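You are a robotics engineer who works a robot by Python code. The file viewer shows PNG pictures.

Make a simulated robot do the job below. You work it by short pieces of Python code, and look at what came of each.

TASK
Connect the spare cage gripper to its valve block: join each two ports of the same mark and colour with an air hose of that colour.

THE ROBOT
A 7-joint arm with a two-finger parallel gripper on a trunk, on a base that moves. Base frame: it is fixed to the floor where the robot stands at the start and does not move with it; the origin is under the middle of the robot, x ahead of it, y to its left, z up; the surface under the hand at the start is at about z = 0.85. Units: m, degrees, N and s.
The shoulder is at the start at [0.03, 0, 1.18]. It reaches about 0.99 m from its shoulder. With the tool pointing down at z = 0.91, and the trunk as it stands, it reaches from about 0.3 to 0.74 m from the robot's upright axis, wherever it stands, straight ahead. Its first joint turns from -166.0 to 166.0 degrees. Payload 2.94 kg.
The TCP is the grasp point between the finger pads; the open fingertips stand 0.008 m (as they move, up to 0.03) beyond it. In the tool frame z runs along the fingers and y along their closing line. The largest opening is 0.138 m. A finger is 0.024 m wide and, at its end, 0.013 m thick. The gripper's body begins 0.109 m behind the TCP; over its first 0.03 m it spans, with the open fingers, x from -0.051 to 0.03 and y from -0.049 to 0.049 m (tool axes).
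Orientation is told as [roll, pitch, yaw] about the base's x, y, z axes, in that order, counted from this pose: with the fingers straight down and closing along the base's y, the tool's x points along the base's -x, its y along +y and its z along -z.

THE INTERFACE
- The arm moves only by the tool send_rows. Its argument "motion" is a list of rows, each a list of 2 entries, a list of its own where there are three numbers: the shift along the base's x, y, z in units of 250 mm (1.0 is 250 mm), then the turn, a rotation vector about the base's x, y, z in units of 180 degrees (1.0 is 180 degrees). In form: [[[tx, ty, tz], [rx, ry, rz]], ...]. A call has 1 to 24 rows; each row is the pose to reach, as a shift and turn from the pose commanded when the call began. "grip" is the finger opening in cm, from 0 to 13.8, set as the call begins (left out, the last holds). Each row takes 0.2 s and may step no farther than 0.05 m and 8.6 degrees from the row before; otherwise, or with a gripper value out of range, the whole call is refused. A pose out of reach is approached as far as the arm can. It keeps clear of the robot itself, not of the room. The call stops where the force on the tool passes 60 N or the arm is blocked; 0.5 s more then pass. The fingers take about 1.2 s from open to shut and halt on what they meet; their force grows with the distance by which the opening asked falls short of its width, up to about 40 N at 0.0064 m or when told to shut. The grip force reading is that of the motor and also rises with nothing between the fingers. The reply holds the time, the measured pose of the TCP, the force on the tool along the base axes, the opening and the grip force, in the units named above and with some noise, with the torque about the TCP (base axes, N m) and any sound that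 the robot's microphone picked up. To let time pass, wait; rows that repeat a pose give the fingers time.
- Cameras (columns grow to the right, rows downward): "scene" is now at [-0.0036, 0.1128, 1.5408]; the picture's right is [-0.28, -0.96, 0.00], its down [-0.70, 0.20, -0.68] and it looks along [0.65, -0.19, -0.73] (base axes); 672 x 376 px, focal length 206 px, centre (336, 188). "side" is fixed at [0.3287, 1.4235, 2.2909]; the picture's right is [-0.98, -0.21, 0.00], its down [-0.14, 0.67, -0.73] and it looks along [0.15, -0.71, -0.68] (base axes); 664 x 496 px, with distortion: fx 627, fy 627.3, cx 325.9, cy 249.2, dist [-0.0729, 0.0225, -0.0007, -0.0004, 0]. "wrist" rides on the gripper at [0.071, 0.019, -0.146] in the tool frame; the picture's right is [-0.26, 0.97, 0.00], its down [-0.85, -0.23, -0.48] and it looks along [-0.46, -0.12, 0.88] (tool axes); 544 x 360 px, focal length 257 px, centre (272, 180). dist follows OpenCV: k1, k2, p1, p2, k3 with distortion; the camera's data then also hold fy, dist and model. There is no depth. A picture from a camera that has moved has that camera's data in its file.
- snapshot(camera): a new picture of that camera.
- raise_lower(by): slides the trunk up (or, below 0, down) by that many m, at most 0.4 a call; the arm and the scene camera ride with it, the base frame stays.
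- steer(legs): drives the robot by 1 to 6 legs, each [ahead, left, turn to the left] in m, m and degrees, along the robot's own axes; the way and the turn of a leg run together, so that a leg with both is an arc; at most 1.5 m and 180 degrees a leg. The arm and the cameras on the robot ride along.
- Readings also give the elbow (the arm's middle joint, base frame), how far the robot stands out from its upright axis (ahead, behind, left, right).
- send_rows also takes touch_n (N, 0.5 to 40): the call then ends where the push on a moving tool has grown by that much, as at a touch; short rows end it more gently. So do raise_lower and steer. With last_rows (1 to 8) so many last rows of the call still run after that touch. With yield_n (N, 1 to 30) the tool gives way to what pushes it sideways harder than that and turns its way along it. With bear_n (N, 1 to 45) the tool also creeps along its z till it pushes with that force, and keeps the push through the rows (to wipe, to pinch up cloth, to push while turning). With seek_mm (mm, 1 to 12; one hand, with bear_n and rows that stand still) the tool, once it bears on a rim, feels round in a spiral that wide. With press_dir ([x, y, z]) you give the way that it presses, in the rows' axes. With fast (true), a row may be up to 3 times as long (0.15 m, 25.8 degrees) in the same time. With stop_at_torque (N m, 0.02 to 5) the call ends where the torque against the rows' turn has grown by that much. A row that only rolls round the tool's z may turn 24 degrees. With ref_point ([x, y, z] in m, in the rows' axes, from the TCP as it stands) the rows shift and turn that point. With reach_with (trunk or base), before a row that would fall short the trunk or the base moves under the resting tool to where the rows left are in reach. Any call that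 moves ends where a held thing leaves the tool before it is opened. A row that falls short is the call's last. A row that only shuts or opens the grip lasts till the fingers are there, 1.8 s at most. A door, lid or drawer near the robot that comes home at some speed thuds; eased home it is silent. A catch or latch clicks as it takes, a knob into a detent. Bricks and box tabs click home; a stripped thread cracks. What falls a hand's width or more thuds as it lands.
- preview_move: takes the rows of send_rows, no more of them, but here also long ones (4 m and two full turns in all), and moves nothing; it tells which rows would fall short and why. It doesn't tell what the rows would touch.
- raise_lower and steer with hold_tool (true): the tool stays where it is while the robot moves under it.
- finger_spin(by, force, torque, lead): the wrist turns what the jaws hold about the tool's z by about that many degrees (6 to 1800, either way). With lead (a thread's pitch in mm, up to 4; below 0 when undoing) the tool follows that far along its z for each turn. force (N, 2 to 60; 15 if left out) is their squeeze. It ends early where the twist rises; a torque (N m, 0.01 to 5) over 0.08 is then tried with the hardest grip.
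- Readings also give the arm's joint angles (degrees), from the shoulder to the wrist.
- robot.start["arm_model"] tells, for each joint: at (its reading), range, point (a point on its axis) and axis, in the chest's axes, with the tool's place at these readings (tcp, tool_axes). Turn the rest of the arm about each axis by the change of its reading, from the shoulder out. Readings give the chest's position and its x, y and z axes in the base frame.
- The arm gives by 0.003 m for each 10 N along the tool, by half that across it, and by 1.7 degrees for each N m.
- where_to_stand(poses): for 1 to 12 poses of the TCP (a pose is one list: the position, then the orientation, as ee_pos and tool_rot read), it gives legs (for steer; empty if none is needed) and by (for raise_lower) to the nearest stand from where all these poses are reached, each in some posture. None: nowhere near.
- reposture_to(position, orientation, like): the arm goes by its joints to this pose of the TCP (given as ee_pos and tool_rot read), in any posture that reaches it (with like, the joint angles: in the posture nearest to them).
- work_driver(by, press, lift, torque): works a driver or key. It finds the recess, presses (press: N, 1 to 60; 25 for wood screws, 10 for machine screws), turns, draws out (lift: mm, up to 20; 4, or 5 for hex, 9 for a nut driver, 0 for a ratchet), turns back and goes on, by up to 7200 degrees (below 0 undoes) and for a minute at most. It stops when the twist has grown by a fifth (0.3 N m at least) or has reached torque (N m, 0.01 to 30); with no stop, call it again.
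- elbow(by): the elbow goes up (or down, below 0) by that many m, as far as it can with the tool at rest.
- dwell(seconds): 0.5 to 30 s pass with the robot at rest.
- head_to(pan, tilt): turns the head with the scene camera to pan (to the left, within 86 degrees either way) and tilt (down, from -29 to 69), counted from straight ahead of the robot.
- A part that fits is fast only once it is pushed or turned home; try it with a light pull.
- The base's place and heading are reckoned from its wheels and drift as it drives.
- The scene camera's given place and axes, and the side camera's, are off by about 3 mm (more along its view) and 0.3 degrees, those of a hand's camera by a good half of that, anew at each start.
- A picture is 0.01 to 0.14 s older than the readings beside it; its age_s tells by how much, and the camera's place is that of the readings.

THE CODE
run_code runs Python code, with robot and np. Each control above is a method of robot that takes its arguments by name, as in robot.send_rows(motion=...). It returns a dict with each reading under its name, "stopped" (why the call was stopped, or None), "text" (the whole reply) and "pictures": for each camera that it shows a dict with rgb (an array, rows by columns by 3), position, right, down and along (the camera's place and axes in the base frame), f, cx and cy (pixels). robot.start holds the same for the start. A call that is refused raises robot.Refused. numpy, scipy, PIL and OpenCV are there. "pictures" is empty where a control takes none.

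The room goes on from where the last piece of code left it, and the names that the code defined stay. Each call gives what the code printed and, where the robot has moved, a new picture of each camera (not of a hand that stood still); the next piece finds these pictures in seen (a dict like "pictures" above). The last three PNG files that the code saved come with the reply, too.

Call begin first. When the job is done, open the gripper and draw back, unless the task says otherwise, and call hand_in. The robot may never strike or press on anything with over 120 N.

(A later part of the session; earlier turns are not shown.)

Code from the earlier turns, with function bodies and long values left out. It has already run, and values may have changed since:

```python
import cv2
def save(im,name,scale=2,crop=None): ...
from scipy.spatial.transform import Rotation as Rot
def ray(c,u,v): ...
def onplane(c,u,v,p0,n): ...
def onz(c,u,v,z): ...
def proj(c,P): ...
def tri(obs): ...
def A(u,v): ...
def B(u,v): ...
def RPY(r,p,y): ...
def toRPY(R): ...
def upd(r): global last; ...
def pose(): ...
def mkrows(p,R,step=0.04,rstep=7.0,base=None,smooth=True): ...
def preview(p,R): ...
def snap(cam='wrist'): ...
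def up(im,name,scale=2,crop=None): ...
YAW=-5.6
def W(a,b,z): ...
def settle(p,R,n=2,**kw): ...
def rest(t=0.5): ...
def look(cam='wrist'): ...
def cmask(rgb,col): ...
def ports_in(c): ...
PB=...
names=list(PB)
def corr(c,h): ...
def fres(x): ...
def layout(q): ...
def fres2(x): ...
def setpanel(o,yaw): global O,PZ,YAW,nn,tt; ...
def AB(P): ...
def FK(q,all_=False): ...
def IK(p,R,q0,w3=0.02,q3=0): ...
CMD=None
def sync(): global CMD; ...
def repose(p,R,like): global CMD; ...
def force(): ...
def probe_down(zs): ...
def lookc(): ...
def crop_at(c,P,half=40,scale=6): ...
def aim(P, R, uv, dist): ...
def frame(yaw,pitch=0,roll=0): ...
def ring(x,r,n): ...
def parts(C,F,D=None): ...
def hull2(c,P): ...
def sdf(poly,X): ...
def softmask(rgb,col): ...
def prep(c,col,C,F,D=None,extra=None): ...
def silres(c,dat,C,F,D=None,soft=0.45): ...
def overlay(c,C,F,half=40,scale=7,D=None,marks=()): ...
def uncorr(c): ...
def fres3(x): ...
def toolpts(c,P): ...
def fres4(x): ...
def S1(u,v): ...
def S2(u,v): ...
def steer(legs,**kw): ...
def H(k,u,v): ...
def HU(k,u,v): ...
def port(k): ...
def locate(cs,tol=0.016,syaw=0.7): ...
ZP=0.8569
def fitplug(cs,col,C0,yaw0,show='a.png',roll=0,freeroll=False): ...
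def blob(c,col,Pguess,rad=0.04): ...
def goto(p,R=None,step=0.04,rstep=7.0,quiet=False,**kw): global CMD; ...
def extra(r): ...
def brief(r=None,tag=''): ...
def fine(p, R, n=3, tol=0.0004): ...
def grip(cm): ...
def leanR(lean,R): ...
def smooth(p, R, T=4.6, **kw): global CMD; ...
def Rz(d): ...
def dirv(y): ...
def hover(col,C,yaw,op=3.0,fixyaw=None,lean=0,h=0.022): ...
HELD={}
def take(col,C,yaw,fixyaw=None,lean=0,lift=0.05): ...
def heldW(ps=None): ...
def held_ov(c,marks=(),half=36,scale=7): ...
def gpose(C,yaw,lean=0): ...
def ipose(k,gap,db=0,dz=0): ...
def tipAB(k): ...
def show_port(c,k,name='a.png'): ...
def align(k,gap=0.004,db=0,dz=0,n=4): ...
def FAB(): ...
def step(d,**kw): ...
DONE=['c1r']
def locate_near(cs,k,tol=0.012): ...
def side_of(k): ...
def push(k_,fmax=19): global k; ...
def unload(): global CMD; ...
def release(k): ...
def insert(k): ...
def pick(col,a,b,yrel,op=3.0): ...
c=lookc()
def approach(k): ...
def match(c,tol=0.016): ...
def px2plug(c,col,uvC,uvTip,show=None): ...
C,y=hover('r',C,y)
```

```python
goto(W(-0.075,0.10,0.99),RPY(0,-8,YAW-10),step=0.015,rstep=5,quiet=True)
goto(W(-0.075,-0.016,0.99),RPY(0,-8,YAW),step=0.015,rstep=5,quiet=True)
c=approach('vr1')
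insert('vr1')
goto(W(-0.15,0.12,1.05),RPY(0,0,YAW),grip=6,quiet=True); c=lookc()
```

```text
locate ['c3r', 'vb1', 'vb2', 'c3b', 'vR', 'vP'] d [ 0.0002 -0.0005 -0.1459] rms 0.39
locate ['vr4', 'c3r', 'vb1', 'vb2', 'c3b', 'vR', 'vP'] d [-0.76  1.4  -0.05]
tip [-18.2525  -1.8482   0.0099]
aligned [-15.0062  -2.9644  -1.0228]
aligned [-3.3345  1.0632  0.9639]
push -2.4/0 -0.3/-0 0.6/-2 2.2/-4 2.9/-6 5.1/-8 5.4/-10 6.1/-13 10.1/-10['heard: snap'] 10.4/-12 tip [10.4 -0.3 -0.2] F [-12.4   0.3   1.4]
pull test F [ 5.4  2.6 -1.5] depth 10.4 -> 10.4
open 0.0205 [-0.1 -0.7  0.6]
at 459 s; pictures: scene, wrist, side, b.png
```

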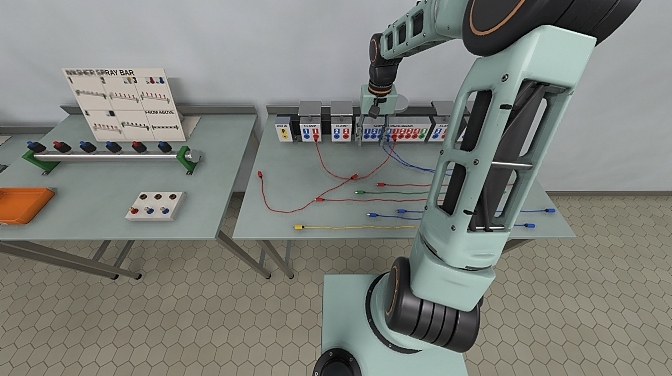

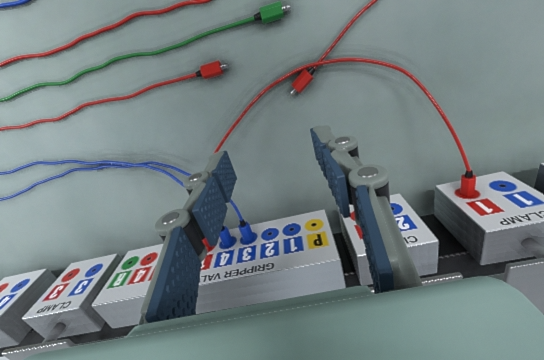

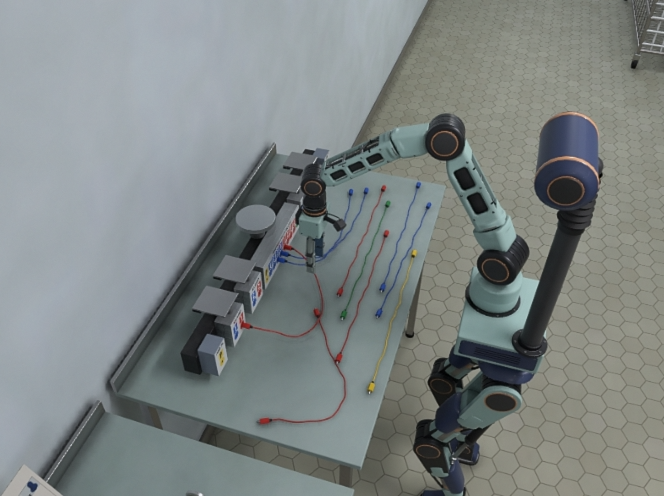

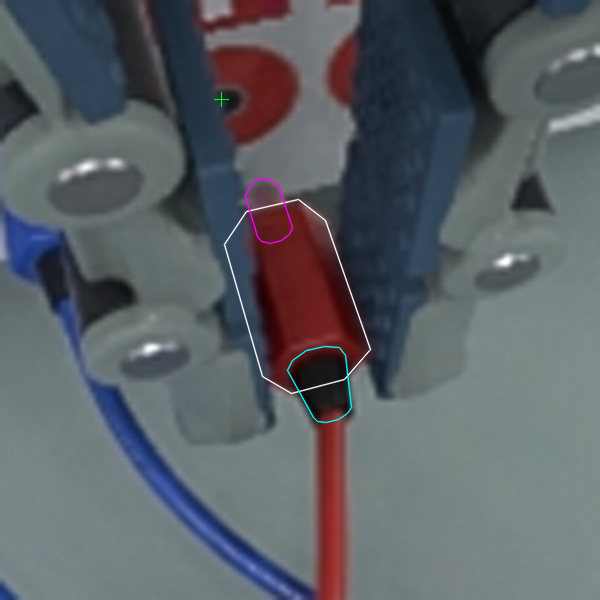

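```python
goto(W(-0.19,0.50,1.0),RPY(0,-8,YAW+50),grip=3.0,quiet=True)
c=lookc(); P=blob(c,'r',W(-0.165,0.545,ZP)); C,y=fitplug([c],'r',P,YAW+60,show=None,freeroll=True)
C,y=hover('r',C,y); take('r',C,y)
```

```text
plug [-0.1536  0.5535  0.8569] yaw rel 46.3 roll -29.0 cost 18.1
plug [-0.1566  0.5561  0.8569] yaw rel 26.5 roll 0.0 cost 0.8
plug [-0.1566  0.556   0.8569] yaw rel 26.8 roll 0.0 cost 1.6
 t 466.8 ab [-0.1646  0.5515  0.9021] rot [-0.3, -8.0, 20.8] F [0.7, -0.1, 0.3] op 0.0304 ff 0.2 q [-30, 60, 25, 67, -31, 51, 33] mean force: [-0.06, -0.42, 0.14]
gripped t 473.9 ab [-0.1659  0.5516  0.8816] rot [-0.1, -7.6, 20.8] F [1.0, 0.0, 0.5] op 0.0159 ff 40.0 q [-30, 62, 24, 65, -31, 50, 33] mean force: [-0.35, -0.32, 0.24]
held [-0.007   0.      0.0258] [-0.9912  0.      0.1323] 0.0159
at 476 s; pictures: scene, wrist, side, a.png
```

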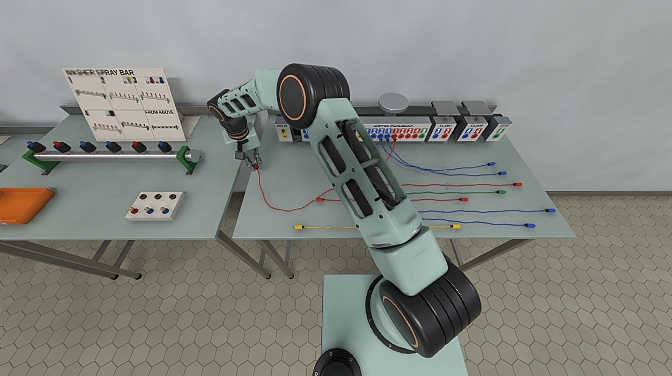

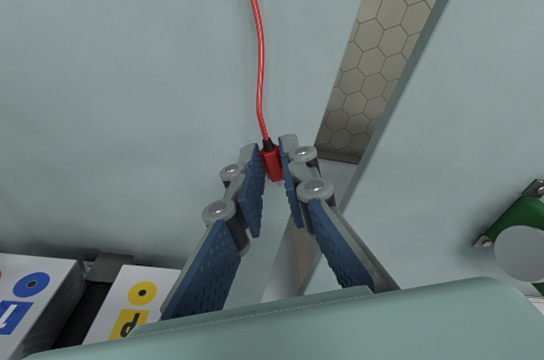

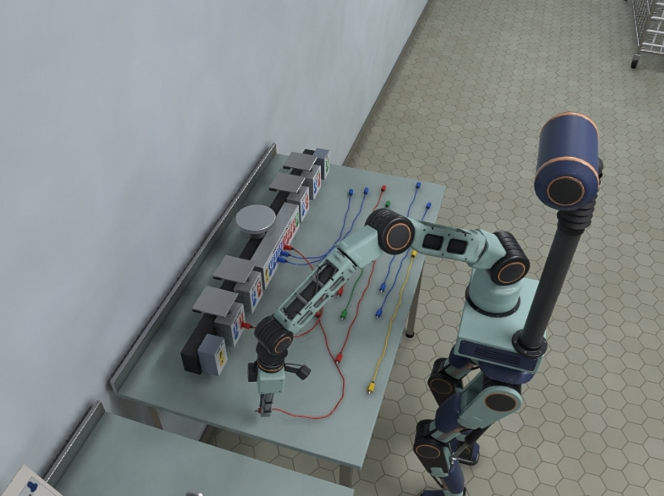

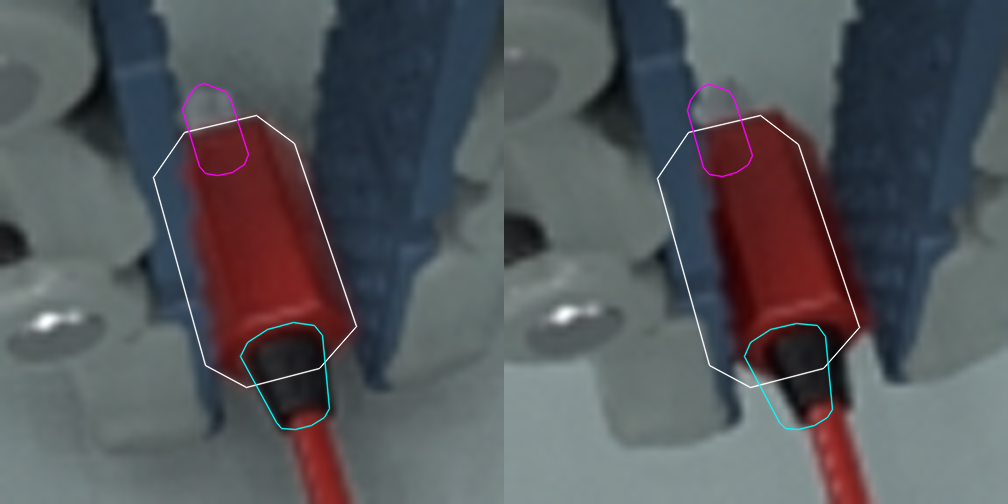

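```python
for a,b,z,pit,yw,T in [(-0.24,0.54,1.15,-15,15,3.5),(-0.27,0.53,1.33,-30,10,4.6)]:
    R=RPY(0,pit,YAW+yw);p=W(a,b,z)-R@HELD['C']
    t=preview(p,R)['text']
    if 'every' not in t: print(t);break
    r=smooth(p,R,T)
    if r['stopped']: break
```

```text
t 480.1 ab [-0.2521  0.538   1.1732] rot [0.3, -14.9, 8.8] F [0.1, -0.1, -0.8] op 0.0159 ff 39.9 q [-32, 28, 27, 77, -23, 66, 48]
 t 484.7 ab [-0.2885  0.527   1.3492] rot [0.2, -29.8, 3.9] F [0.0, -0.4, 0.7] op 0.0159 ff 39.6 q [-40, 14, 25, 71, -31, 77, 56]
at 485 s; pictures: scene, wrist, side
```

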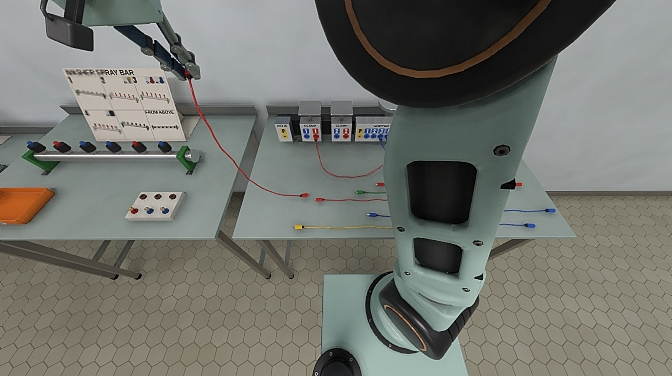

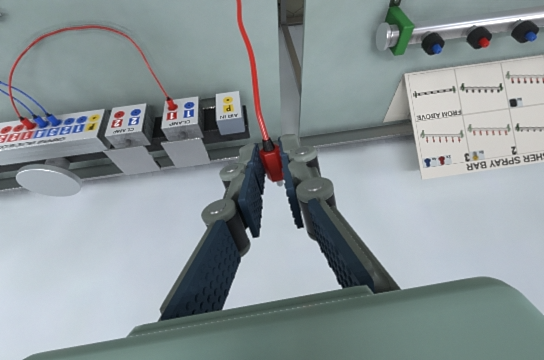

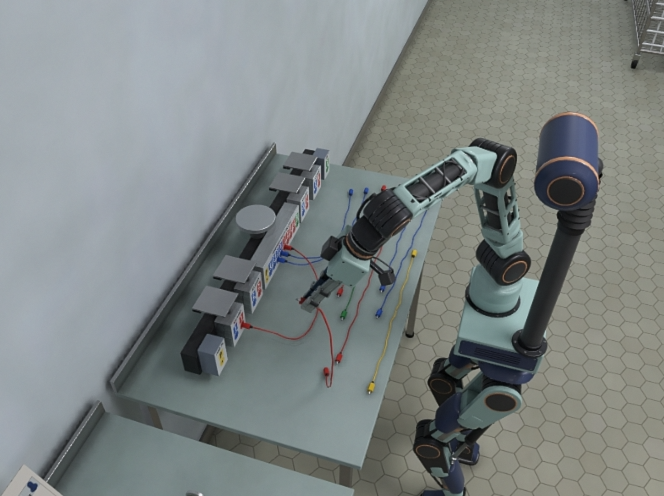

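```python
def carry(path):
    for a,b,z,pit,yw,T in path:
        R=RPY(0,pit,YAW+yw);p=W(a,b,z)-R@HELD['C']
        t=preview(p,R)['text']
        if 'every' not in t: print(t);raise RuntimeError('reach')
        global CMD
        n=min(24,max(2,int(round(T/0.2))));p0,Rc=CMD
        dp=p-p0; rv=Rot.from_matrix(R@Rc.T).as_rotvec(degrees=True)
        n=min(24,max(n,int(np.ceil(np.linalg.norm(dp)*1.6/0.048)),int(np.ceil(np.linalg.norm(rv)*1.6/8.3))))
        u=(1-np.cos(np.pi*np.arange(1,n+1)/n))/2
        r=upd(robot.send_rows(motion=[[list(dp*k/0.25),list(rv*k/180)] for k in u]))
        if r['stopped'] or 'out of reach' in r['text']: sync(); brief(); raise RuntimeError('stopped')
        CMD=(p,R)
        if extra(r) or np.linalg.norm(r['force'])>2.5: brief()
    brief()
carry([(-0.21,0.46,1.41,-38,0,3),(-0.20,0.47,1.45,-40,0,2)])
rest(3)
carry([(-0.20,0.46,1.40,-38,0,1.5),(-0.17,0.30,1.27,-28,-15,3),(-0.12,0.08,1.10,-15,-25,3.5),(-0.075,-0.045,1.0,-8,-10,3)])
```

```text
t 490.9 ab [-0.2203  0.4709  1.4647] rot [0.1, -39.8, -6.5] F [0.6, 0.3, -0.9] op 0.0159 ff 39.4 q [-41, 18, 21, 50, -40, 89, 52]
 t 506.9 ab [-0.0839 -0.0436  1.024 ] rot [0.0, -8.1, -16.5] F [1.1, 0.2, 0.2] op 0.0159 ff 39.9 q [18, 35, 5, 86, -3, 49, -1]
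at 507 s; pictures: scene, wrist, side
```

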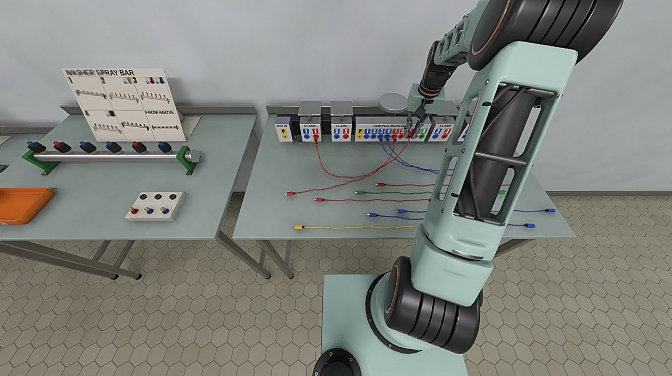

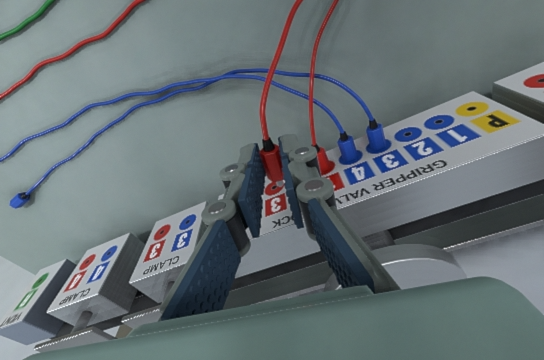

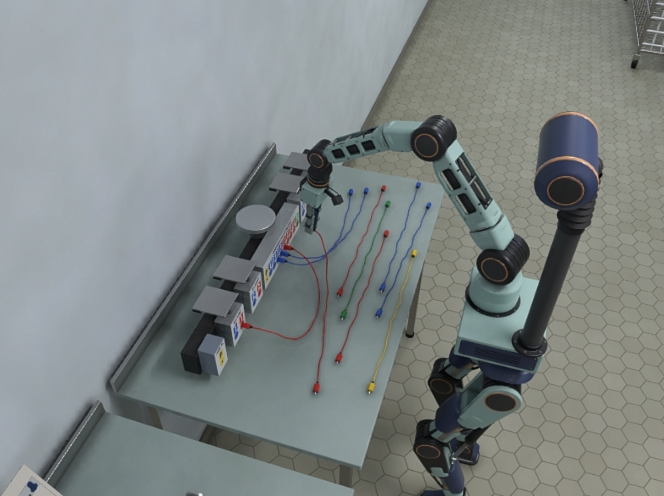

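```python
c=approach('vr2')
insert('vr2')
goto(W(-0.22,0.2,1.08),RPY(0,0,YAW),grip=6,quiet=True); c=lookc()
```

```text
locate ['c3r', 'vb1', 'vb2', 'c3b', 'c4b', 'vP'] d [ 0.0004 -0.0016  0.2345] rms 0.38
locate ['c3r', 'vb1', 'vb2', 'c3b', 'vR'] d [ 0.01  0.21 -0.02]
tip [-18.5255  -1.3851   0.281 ]
aligned [-13.826   -1.23     0.4037]
aligned [-2.2269 -0.0847  0.3374]
push -1.7/-0 1.0/0 2.2/-2 4.0/-5 4.5/-6 4.8/-8 5.0/-11 7.6/-13 11.2/-11['heard: snap'] 11.1/-13 tip [11.1  1.3 -1.2] F [-12.7   1.6  -1.5]
pull test F [ 3.4 -1.4 -1.5] depth 11.1 -> 11.1
open 0.0198 [-0.1  0.1 -0.1]
at 536 s; pictures: scene, wrist, side, b.png
```

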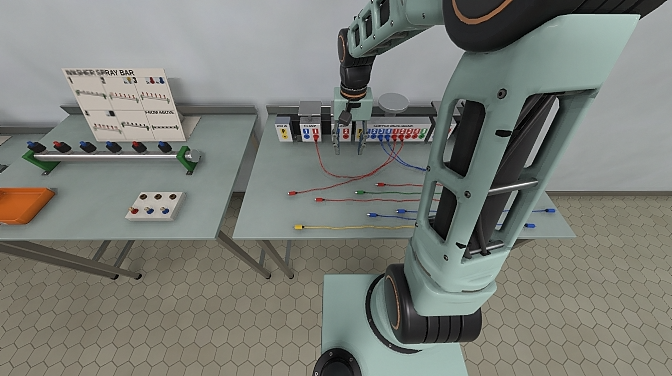

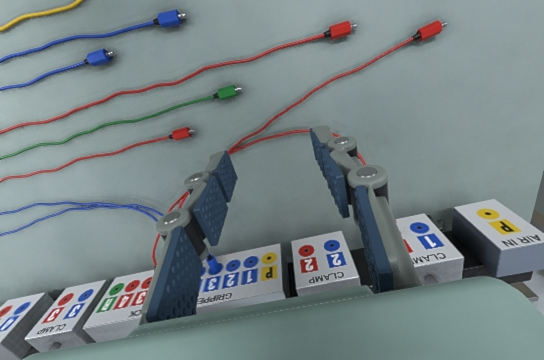

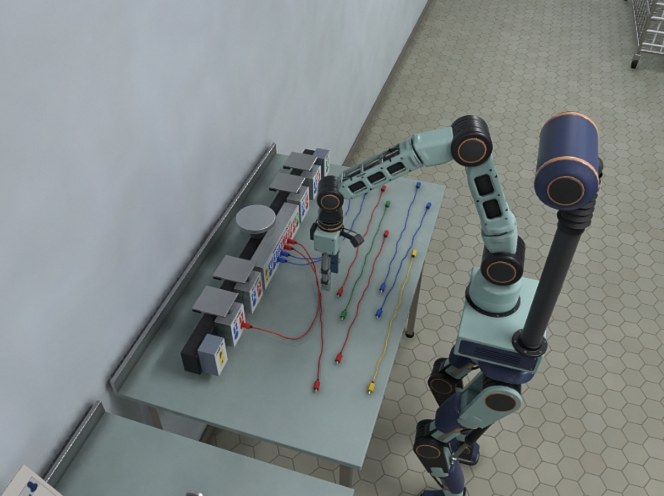

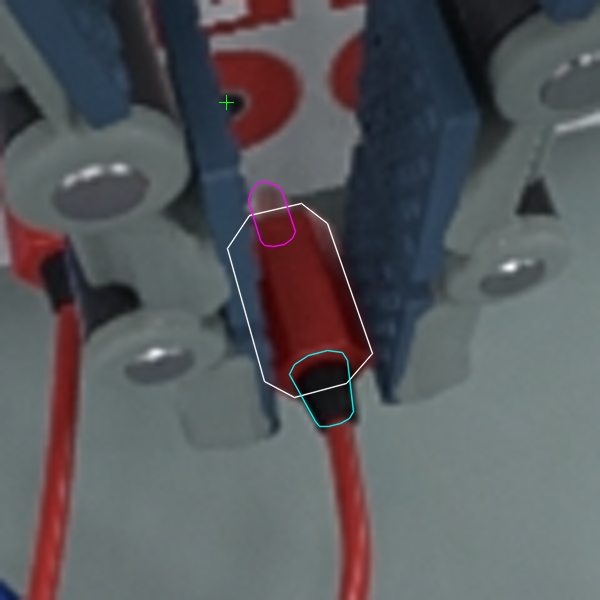

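```python
C,y=px2plug(c,'r',(181,134),(193,130))
goto(np.r_[C[:2]-dirv(y)[:2]*0.02,1.0],RPY(0,-8,y),grip=3.0,quiet=True)
C,y=hover('r',C,y); take('r',C,y)
carry([(-0.19,0.02,1.0,-8,70,2),(-0.10,-0.075,0.99,-8,0,3.5)])
c=approach('vr3')
insert('vr3')
```

```text
plug [-0.2083  0.0616  0.8569] yaw rel 90.1 roll 1.1 cost 0.5
plug [-0.2086  0.0611  0.8569] yaw rel 89.9 roll 0.0 cost 1.2
plug [-0.2092  0.0604  0.8569] yaw rel 90.0 roll 0.0 cost 1.3
 t 542.5 ab [-0.2078  0.0506  0.9032] rot [0.3, -8.0, 84.1] F [0.0, 0.4, 0.9] op 0.0296 ff 0.1 q [30, 38, 23, 110, -11, 35, -92] mean force: [0.33, -0.2, 0.32]
gripped t 549.9 ab [-0.2071  0.0518  0.8813] rot [-0.4, -7.6, 84.0] F [0.5, 0.7, 0.5] op 0.0158 ff 39.3 q [29, 41, 21, 111, -12, 31, -91] mean force: [0.08, -0.11, -0.07]
held [-0.0053  0.      0.0253] [-0.9912  0.      0.1322] 0.0158
 t 558.4 ab [-0.1089 -0.0766  1.0149] rot [0.1, -8.1, -6.1] F [0.4, -0.3, 0.9] op 0.0158 ff 40.3 q [21, 34, 2, 89, 2, 48, -20]
locate ['c3r', 'c4r', 'vb1', 'vb2', 'c3b', 'c4b'] d [ 0.0009  0.0009 -0.1658] rms 0.45
locate ['c3r', 'vb2', 'c3b', 'c4b'] d [-0.55 -0.86  0.02]
tip [-21.2042   0.0867  -0.2557]
aligned [-15.5196  -3.2199   0.0386]
aligned [-2.6027  0.1556  0.0386]
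push -1.1/-0 0.8/-2 1.3/-4 1.6/-5 2.8/-8 3.5/-11 4.0/-13 8.7/-10['heard: snap'] 8.9/-13 tip [ 8.9  1.5 -0. ] F [-12.7   1.5   1.6]
pull test F [ 5.2 -3.1 -1.6] depth 8.9 -> 8.9
open 0.0197 [ 0.1  0.2 -0. ]
at 586 s; pictures: scene, wrist, side, a.png, b.png
```

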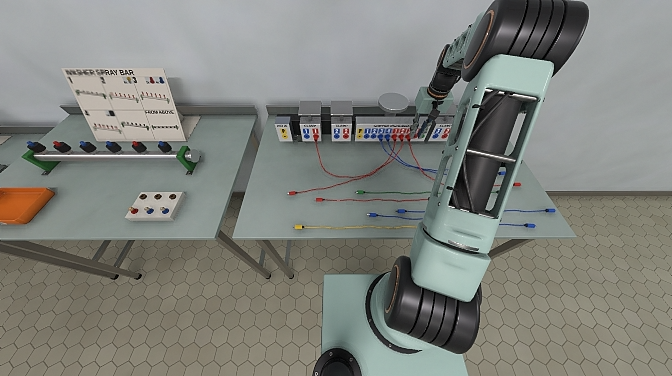

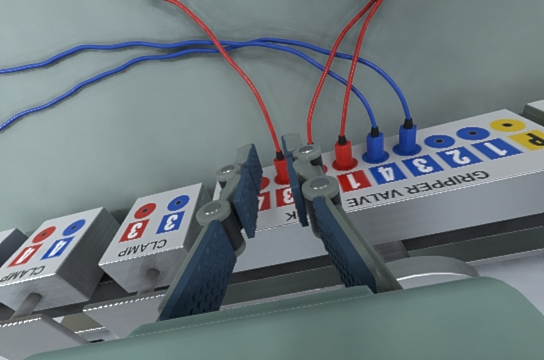

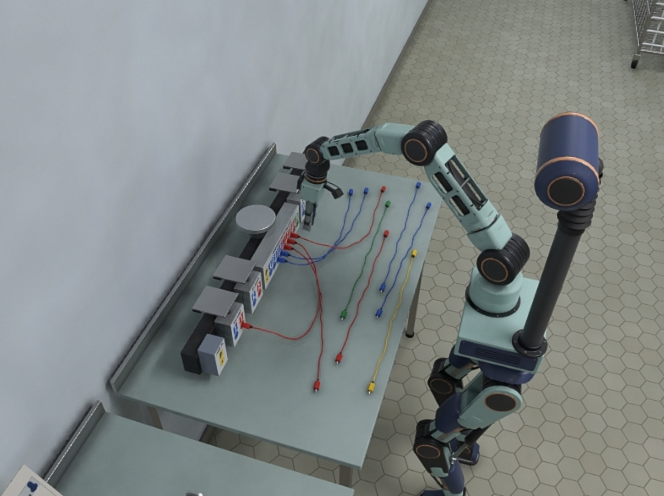

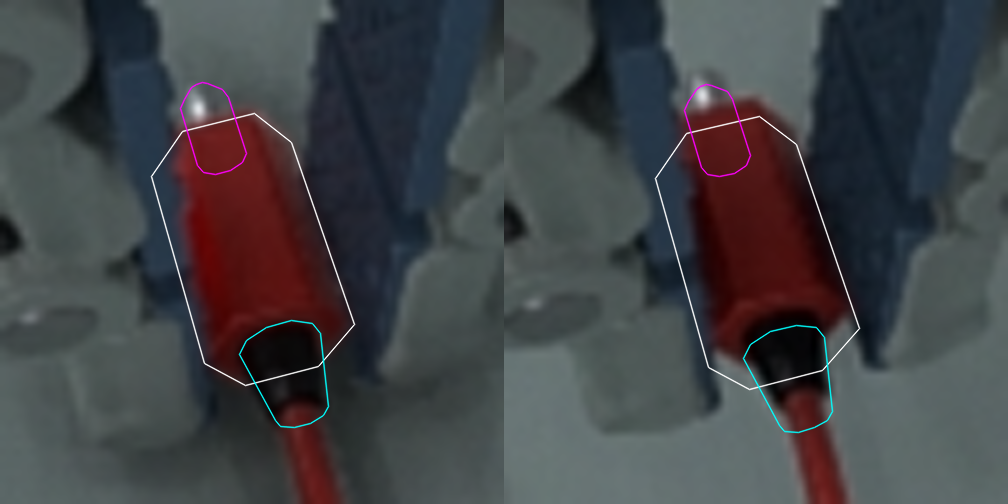

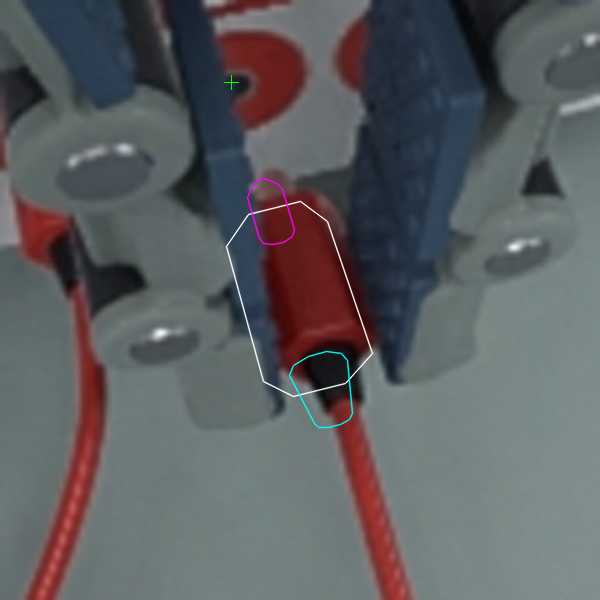

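```python
goto(W(-0.16,0.0,1.08),RPY(0,-5,YAW),grip=8,quiet=True)
r=steer([[0,-0.30,0]])
goto(W(-0.12,-0.33,1.02),RPY(0,-10,YAW),quiet=True)
c=lookc(); locate([c],tol=0.02)
goto(W(-0.22,-0.38,1.05),RPY(0,0,YAW),quiet=True); c=lookc()
```

```text
steer [[0, -0.3, 0]] dt 3.0 None [0.0603, -0.0917, -6.0] AB [-0.6845 -0.1968  0.    ]
locate ['vr4', 'c4r', 'c4b', 'vR'] d [ 0.0009 -0.0094 -0.1503] rms 0.39
at 594 s; pictures: scene, wrist, side
```

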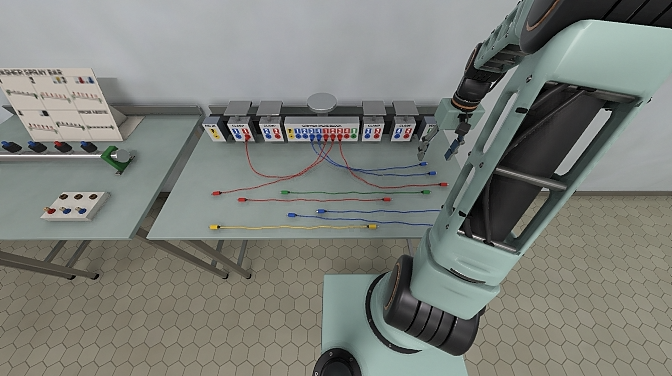

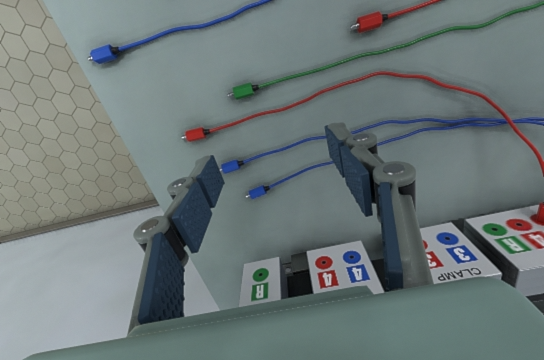

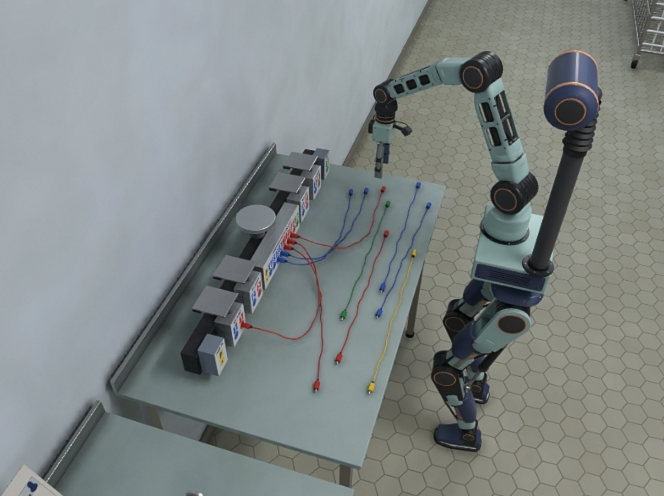

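```python
CBt,yB=px2plug(c,'b',(258,191),(246,196))
CCt,yC=px2plug(c,'b',(232,166),(219,169))
CDt,yD=px2plug(c,'r',(195,135),(182,139))
def getplug(col,C,y,op=3.0,z=1.0):
    r=goto(np.r_[C[:2]-dirv(y)[:2]*0.02,z],RPY(0,-8,y),grip=op,quiet=True)
    if r['stopped']: raise RuntimeError('stopped')
    C,y=hover(col,C,y,op); take(col,C,y); return C,y
getplug('b',CBt,yB)
carry([(-0.10,-0.36,0.99,-8,-60,2),(-0.085,-0.195,0.99,-8,0,4)])
c=approach('c3b')
insert('c3b')
```

```text
plug [-0.0997 -0.4366  0.8569] yaw rel -79.4 roll 3.6 cost 0.3
plug [-0.1512 -0.462   0.8569] yaw rel -85.3 roll 0.7 cost 0.4
plug [-0.2087 -0.4917  0.8569] yaw rel -91.7 roll -0.6 cost 0.5
plug [-0.1023 -0.4365  0.8569] yaw rel -79.9 roll 0.0 cost 1.1
plug [-0.1009 -0.4366  0.8569] yaw rel -79.5 roll 0.0 cost 1.1
 t 601.0 ab [-0.1051 -0.4287  0.9047] rot [0.1, -7.7, -85.8] F [0.0, 0.0, -0.2] op 0.0304 ff 0.3 q [8, 51, -18, 81, 10, 44, 52] mean force: [-0.04, 0.03, 0.34]
gripped t 608.2 ab [-0.1044 -0.4274  0.8804] rot [0.4, -8.2, -85.8] F [0.1, -0.3, -0.4] op 0.0162 ff 40.2 q [8, 53, -17, 81, 11, 41, 52] mean force: [-0.1, 0.68, -0.03]
held [-0.0062  0.      0.0246] [-0.9898  0.      0.1426] 0.0162
 t 616.9 ab [-0.0942 -0.1959  1.0127] rot [-0.1, -7.8, -6.0] F [0.7, 0.0, 0.4] op 0.0162 ff 40.1 q [2, 32, 2, 93, -2, 46, 0]
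locate ['vr4', 'c4r', 'c4b', 'vR', 'vent'] d [-0.0001  0.0017  0.1142] rms 0.18
locate ['vr4', 'c4r', 'c4b', 'vR'] d [-0.75  1.55  0.04]
tip [-17.0296   0.5773   1.25  ]
aligned [-2.7222  0.0141 -0.8328]
push -1.2/-0 1.7/-0 2.1/-2 3.6/-3 5.7/-5 6.5/-7 5.7/-10 6.6/-12 10.4/-10['heard: snap'] 12.5/-12 12.5/-15 tip [12.5 -0.4  0.9] F [-14.7   0.2   5.7]
pull test F [ 3.5  1.4 -0.9] depth 12.5 -> 12.5
open 0.0214 [ 0.2 -0.3  0.1]
at 644 s; pictures: scene, wrist, side, a.png, b.png
```

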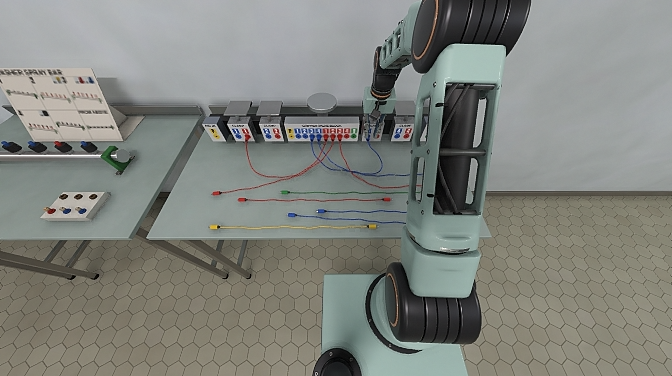

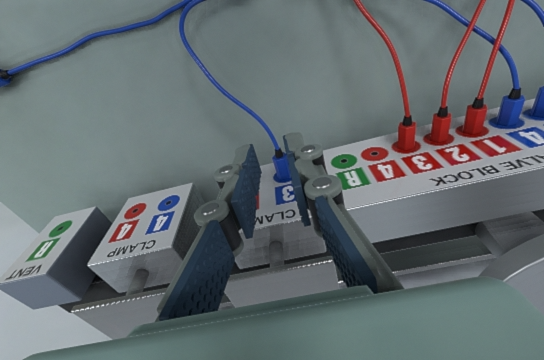

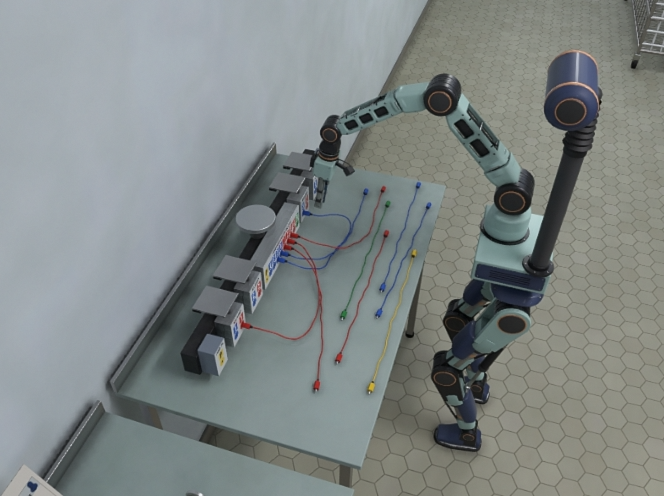

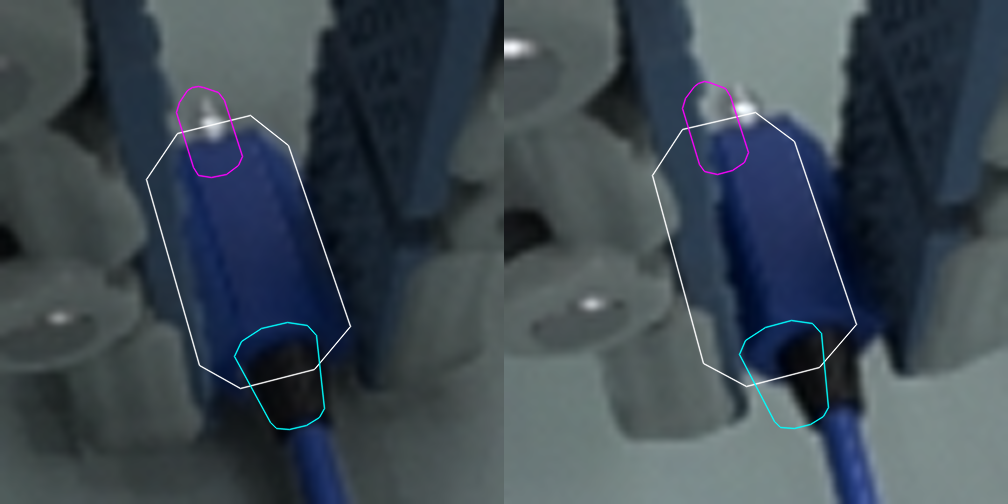

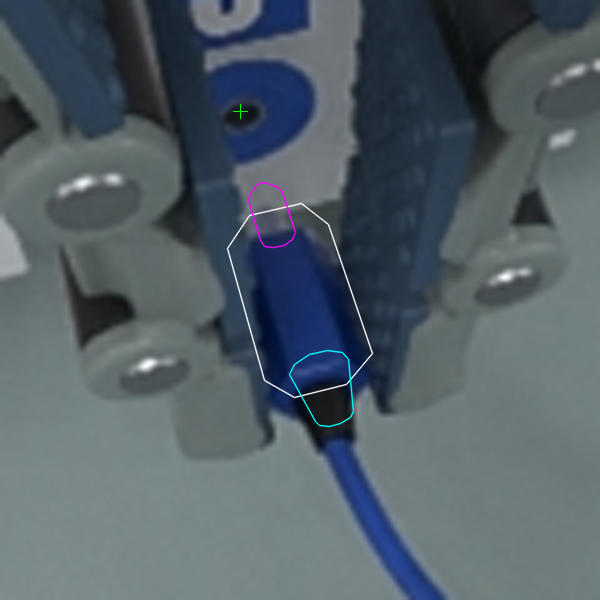

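```python
getplug('b',CCt,yC)
carry([(-0.12,-0.42,0.99,-8,-60,2),(-0.085,-0.325,0.99,-8,0,3)])
c=approach('c4b')
insert('c4b')
```

```text
plug [-0.154  -0.4582  0.8569] yaw rel -87.1 roll 0.0 cost 0.9
plug [-0.154  -0.4606  0.8569] yaw rel -86.5 roll 0.0 cost 1.9
 t 651.3 ab [-0.1554 -0.4499  0.904 ] rot [0.1, -7.9, -93.1] F [0.7, -0.7, -0.2] op 0.0293 ff 0.2 q [9, 47, -21, 91, 12, 40, 54] mean force: [0.03, 0.05, -0.43]
 t 656.0 ab [-0.1545 -0.451   0.8813] rot [-0.4, -7.9, -92.5] F [-0.9, -0.3, 0.5] op 0.0293 ff 0.1 q [9, 50, -20, 89, 13, 38, 53] stopped in row 2: the force on the tool changed by as much as was asked; the commanded pose now lies on the row's line, as far along as the tool got
gripped t 657.8 ab [-0.154  -0.4522  0.8804] rot [-0.4, -7.9, -92.5] F [-0.2, 0.2, -0.5] op 0.0159 ff 39.4 q [9, 50, -20, 89, 13, 38, 53] mean force: [-0.14, 0.45, -0.17]
held [-0.005   0.      0.0244] [-0.9905  0.      0.1374] 0.0159
 t 665.8 ab [-0.0939 -0.3245  1.0143] rot [0.2, -8.0, -5.7] F [-0.8, 0.2, -1.3] op 0.0159 ff 39.7 q [16, 35, 2, 89, 0, 47, -14]
locate ['c3r', 'vR', 'vent'] d [-0.0008 -0.0018  0.0578] rms 0.61
locate ['c3r', 'vent'] d [-0.7   1.08  0.01]
tip [-20.4039   2.954   -0.2808]
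aligned [-3.625   0.1827 -0.1808]
push -2.2/-0 -1.0/0 2.5/-0 3.0/-1 4.6/-2 5.4/-4 7.2/-6 9.0/-9 9.1/-11 9.3/-13 12.7/-10['heard: snap'] 13.0/-13 tip [13.   0.5  0.3] F [-13.3   1.3   1.4]
pull test F [ 4.8  1.3 -3.4] depth 13.0 -> 12.9
open 0.0216 [-0.2  0.3  0.2]
at 690 s; pictures: scene, wrist, side, a.png, b.png
```

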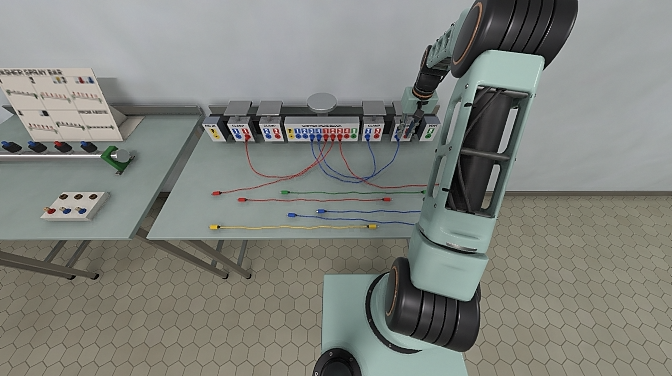

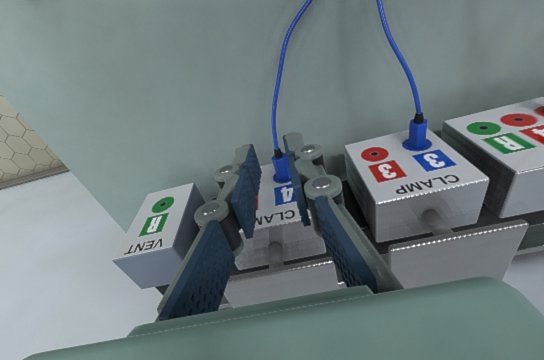

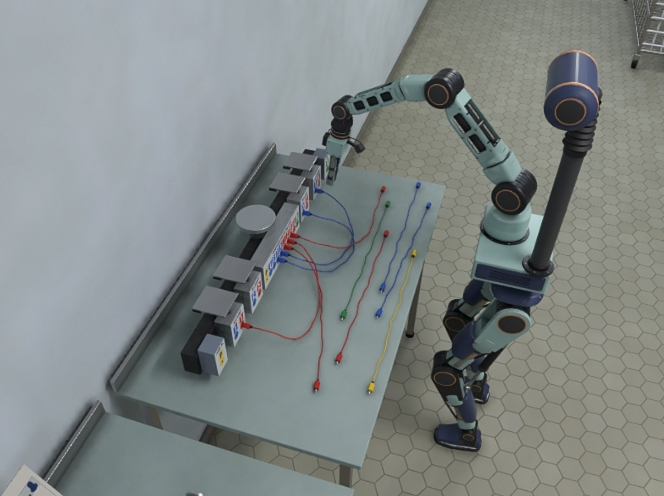

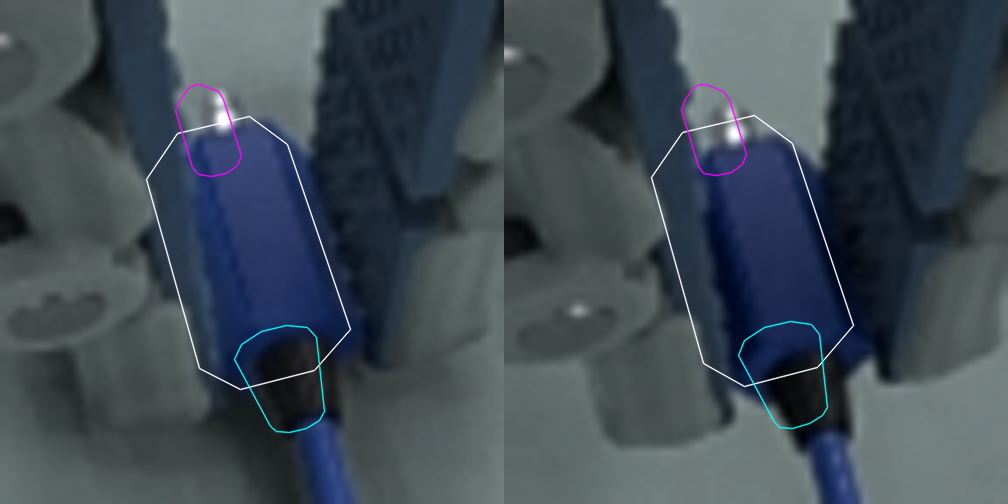

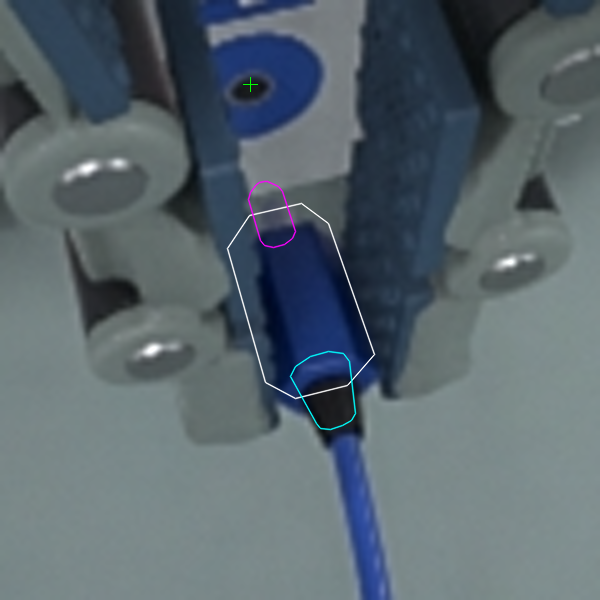

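```python
BACK=0.0105
def look(cam='wrist'):
    rest(1.3); c=snap(cam); c['pose']=pose(); return c
getplug('r',CDt,yD)
carry([(-0.16,-0.42,1.0,-8,-65,2),(-0.085,-0.235,0.99,-8,0,4)])
c=approach('c3r')
insert('c3r')
```

```text
plug [-0.2103 -0.4929  0.8569] yaw rel -92.2 roll 0.0 cost 1.2
plug [-0.2108 -0.4929  0.8569] yaw rel -92.1 roll 0.0 cost 1.4
 t 698.9 ab [-0.2104 -0.4817  0.9045] rot [0.0, -8.0, -98.4] F [0.3, 0.8, 0.0] op 0.0297 ff 0.0 q [12, 44, -22, 98, 14, 36, 52] mean force: [-0.15, 0.13, -0.18]
gripped t 707.2 ab [-0.2116 -0.484   0.8837] rot [0.0, -8.1, -98.3] F [-0.6, 0.5, 3.5] op 0.0158 ff 39.7 q [13, 46, -22, 98, 15, 34, 51] mean force: [-0.71, -0.12, 3.73]
held [-0.005   0.      0.0278] [-0.99    0.      0.1409] 0.0148
 t 716.6 ab [-0.0948 -0.2333  1.0153] rot [-0.1, -8.1, -5.8] F [0.2, -1.0, -0.2] op 0.0148 ff 39.8 q [5, 32, 1, 93, 0, 46, -4]
locate ['vr4', 'c4r', 'vR', 'vent'] d [ 0.0013 -0.001  -0.0272] rms 0.44
locate ['vr4', 'c4r', 'vR', 'vent'] d [-1.85  1.23  0.02]
tip [-18.5867   0.3218  -2.1297]
aligned [-3.2397  0.1158  0.1173]
push -1.1/-0 -0.4/-0 1.9/-0 2.9/-2 3.3/-4 5.1/-6 6.9/-8 7.2/-11 7.7/-13 11.2/-10['heard: snap'] 11.2/-14 tip [11.2  1.7 -0.1] F [-14.1   1.2   2. ]
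pull test F [ 5.2 -3.  -1.3] depth 11.2 -> 11.2
open 0.0224 [-0.2 -0.2 -0.2]
at 743 s; pictures: scene, wrist, side, a.png, b.png
```

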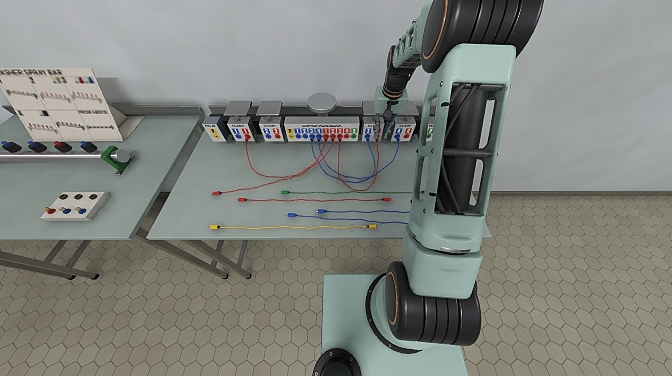

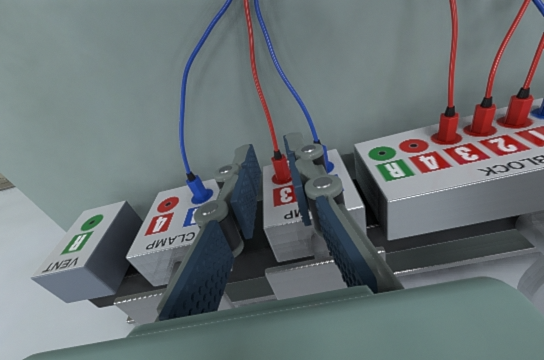

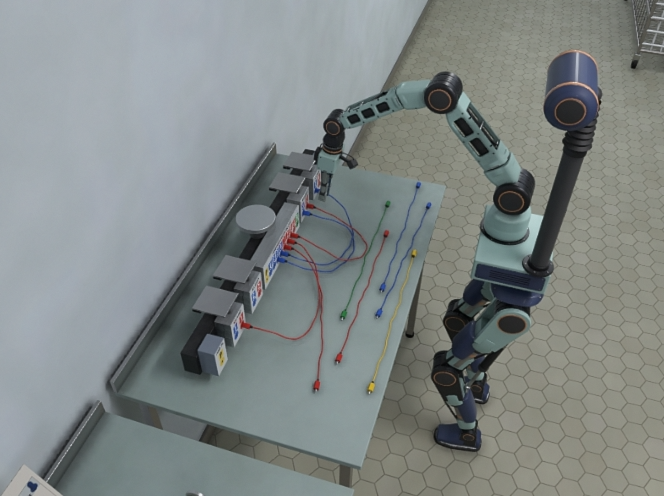

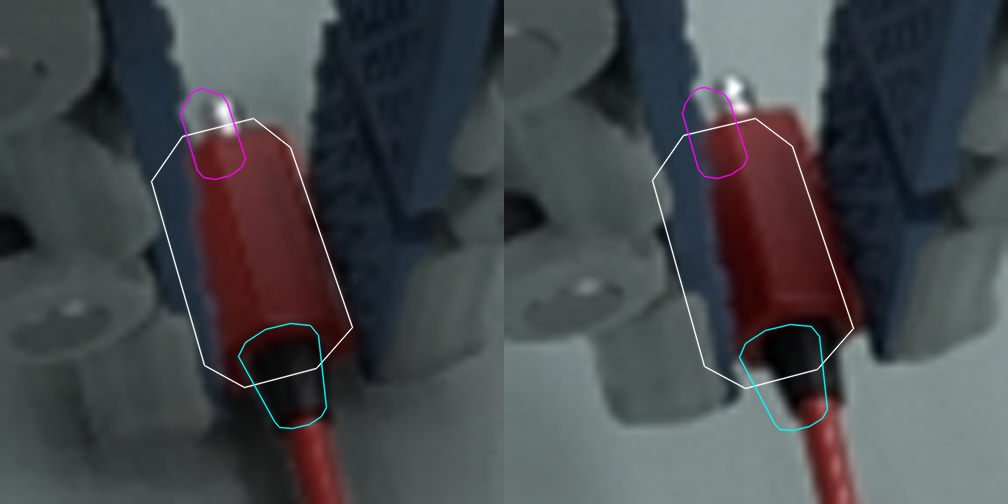

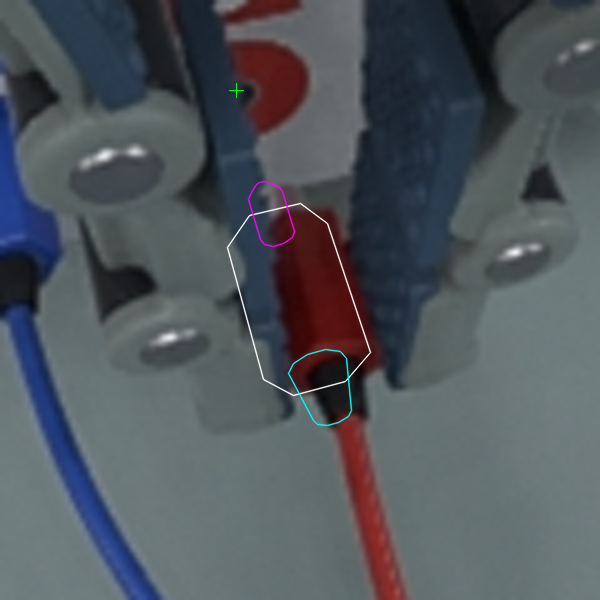

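```python
def shift(a,b,box,m=10):
    x0,y0,x1,y1=box
    def g(c):
        im=cv2.GaussianBlur(c['rgb'].astype(np.float32),(0,0),0.8); return im
    T_=g(a)[y0:y1,x0:x1];I=g(b)[max(0,y0-m):y1+m,x0-m:x1+m]
    r=cv2.matchTemplate(I,T_,cv2.TM_CCOEFF_NORMED);_,mx,_,l=cv2.minMaxLoc(r);return (l[0]-m,l[1]-m,round(mx,2))
for nm,box in {'knuckleL':(203,200,235,225),'knuckleR':(298,178,332,200),'tipR':(284,135,316,162),'notch':(350,282,385,300),'corner':(470,272,530,305)}.items():
    print(nm,shift(HELD['c0'],HELD['c1'],box),shift(HELD['c0'],c,box))
```

```text
knuckleL (0, 0, 0.99) (0, 0, 0.95)
knuckleR (0, 0, 0.97) (-2, 1, 0.45)
tipR (-1, 1, 0.37) (0, 0, 0.58)
notch (0, 0, 1.0) (0, 0, 0.98)
corner (0, 0, 1.0) (-10, -10, 0.02)
at 743 s; pictures: none, as the robot has not moved
```

```python
p,R=gpose(W(-0.31,0.31,ZP),YAW+90); print(preview(p,R)['text'])
goto(W(-0.2,-0.1,1.05),RPY(0,-8,YAW+30),quiet=True)
getplug('r',W(-0.305,0.31,ZP),YAW+90)
carry([(-0.28,0.24,1.03,-8,85,2),(-0.18,0.02,1.05,-8,45,3.5),(-0.085,-0.105,1.0,-8,0,3)])
c=approach('vr4')
```

```text
every row is in reach
plug [-0.2783  0.3033  0.8569] yaw rel 91.4 roll 0.0 cost 3.3
plug [-0.278   0.3051  0.8569] yaw rel 90.5 roll 0.0 cost 1.3
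 t 752.5 ab [-0.2779  0.2934  0.9045] rot [0.2, -8.2, 85.4] F [-0.3, 0.0, 0.4] op 0.0305 ff 0.0 q [-34, 53, 24, 80, -19, 44, -29] mean force: [-0.19, -0.16, 0.18]
gripped t 761.0 ab [-0.2779  0.2925  0.8786] rot [0.0, -8.1, 84.4] F [-0.7, 0.2, 1.9] op 0.0161 ff 39.9 q [-35, 55, 23, 80, -20, 41, -27] mean force: [0.13, 0.12, 1.76]
held [-0.0094  0.      0.0233] [-0.99    0.      0.1409] 0.0161
 t 773.6 ab [-0.097  -0.1039  1.0236] rot [0.0, -8.0, -5.8] F [0.3, 0.2, 0.3] op 0.0161 ff 39.7 q [-8, 32, 2, 92, -3, 47, 11]
locate ['c4r', 'vb2'] d [ 0.002  -0.0015  0.1367] rms 0.36
locate ['c4r'] d [-0.85 -1.47 -0.  ]
tip [-19.1998   1.0473   1.9894]
at 779 s; pictures: scene, wrist, side, a.png, b.png
```

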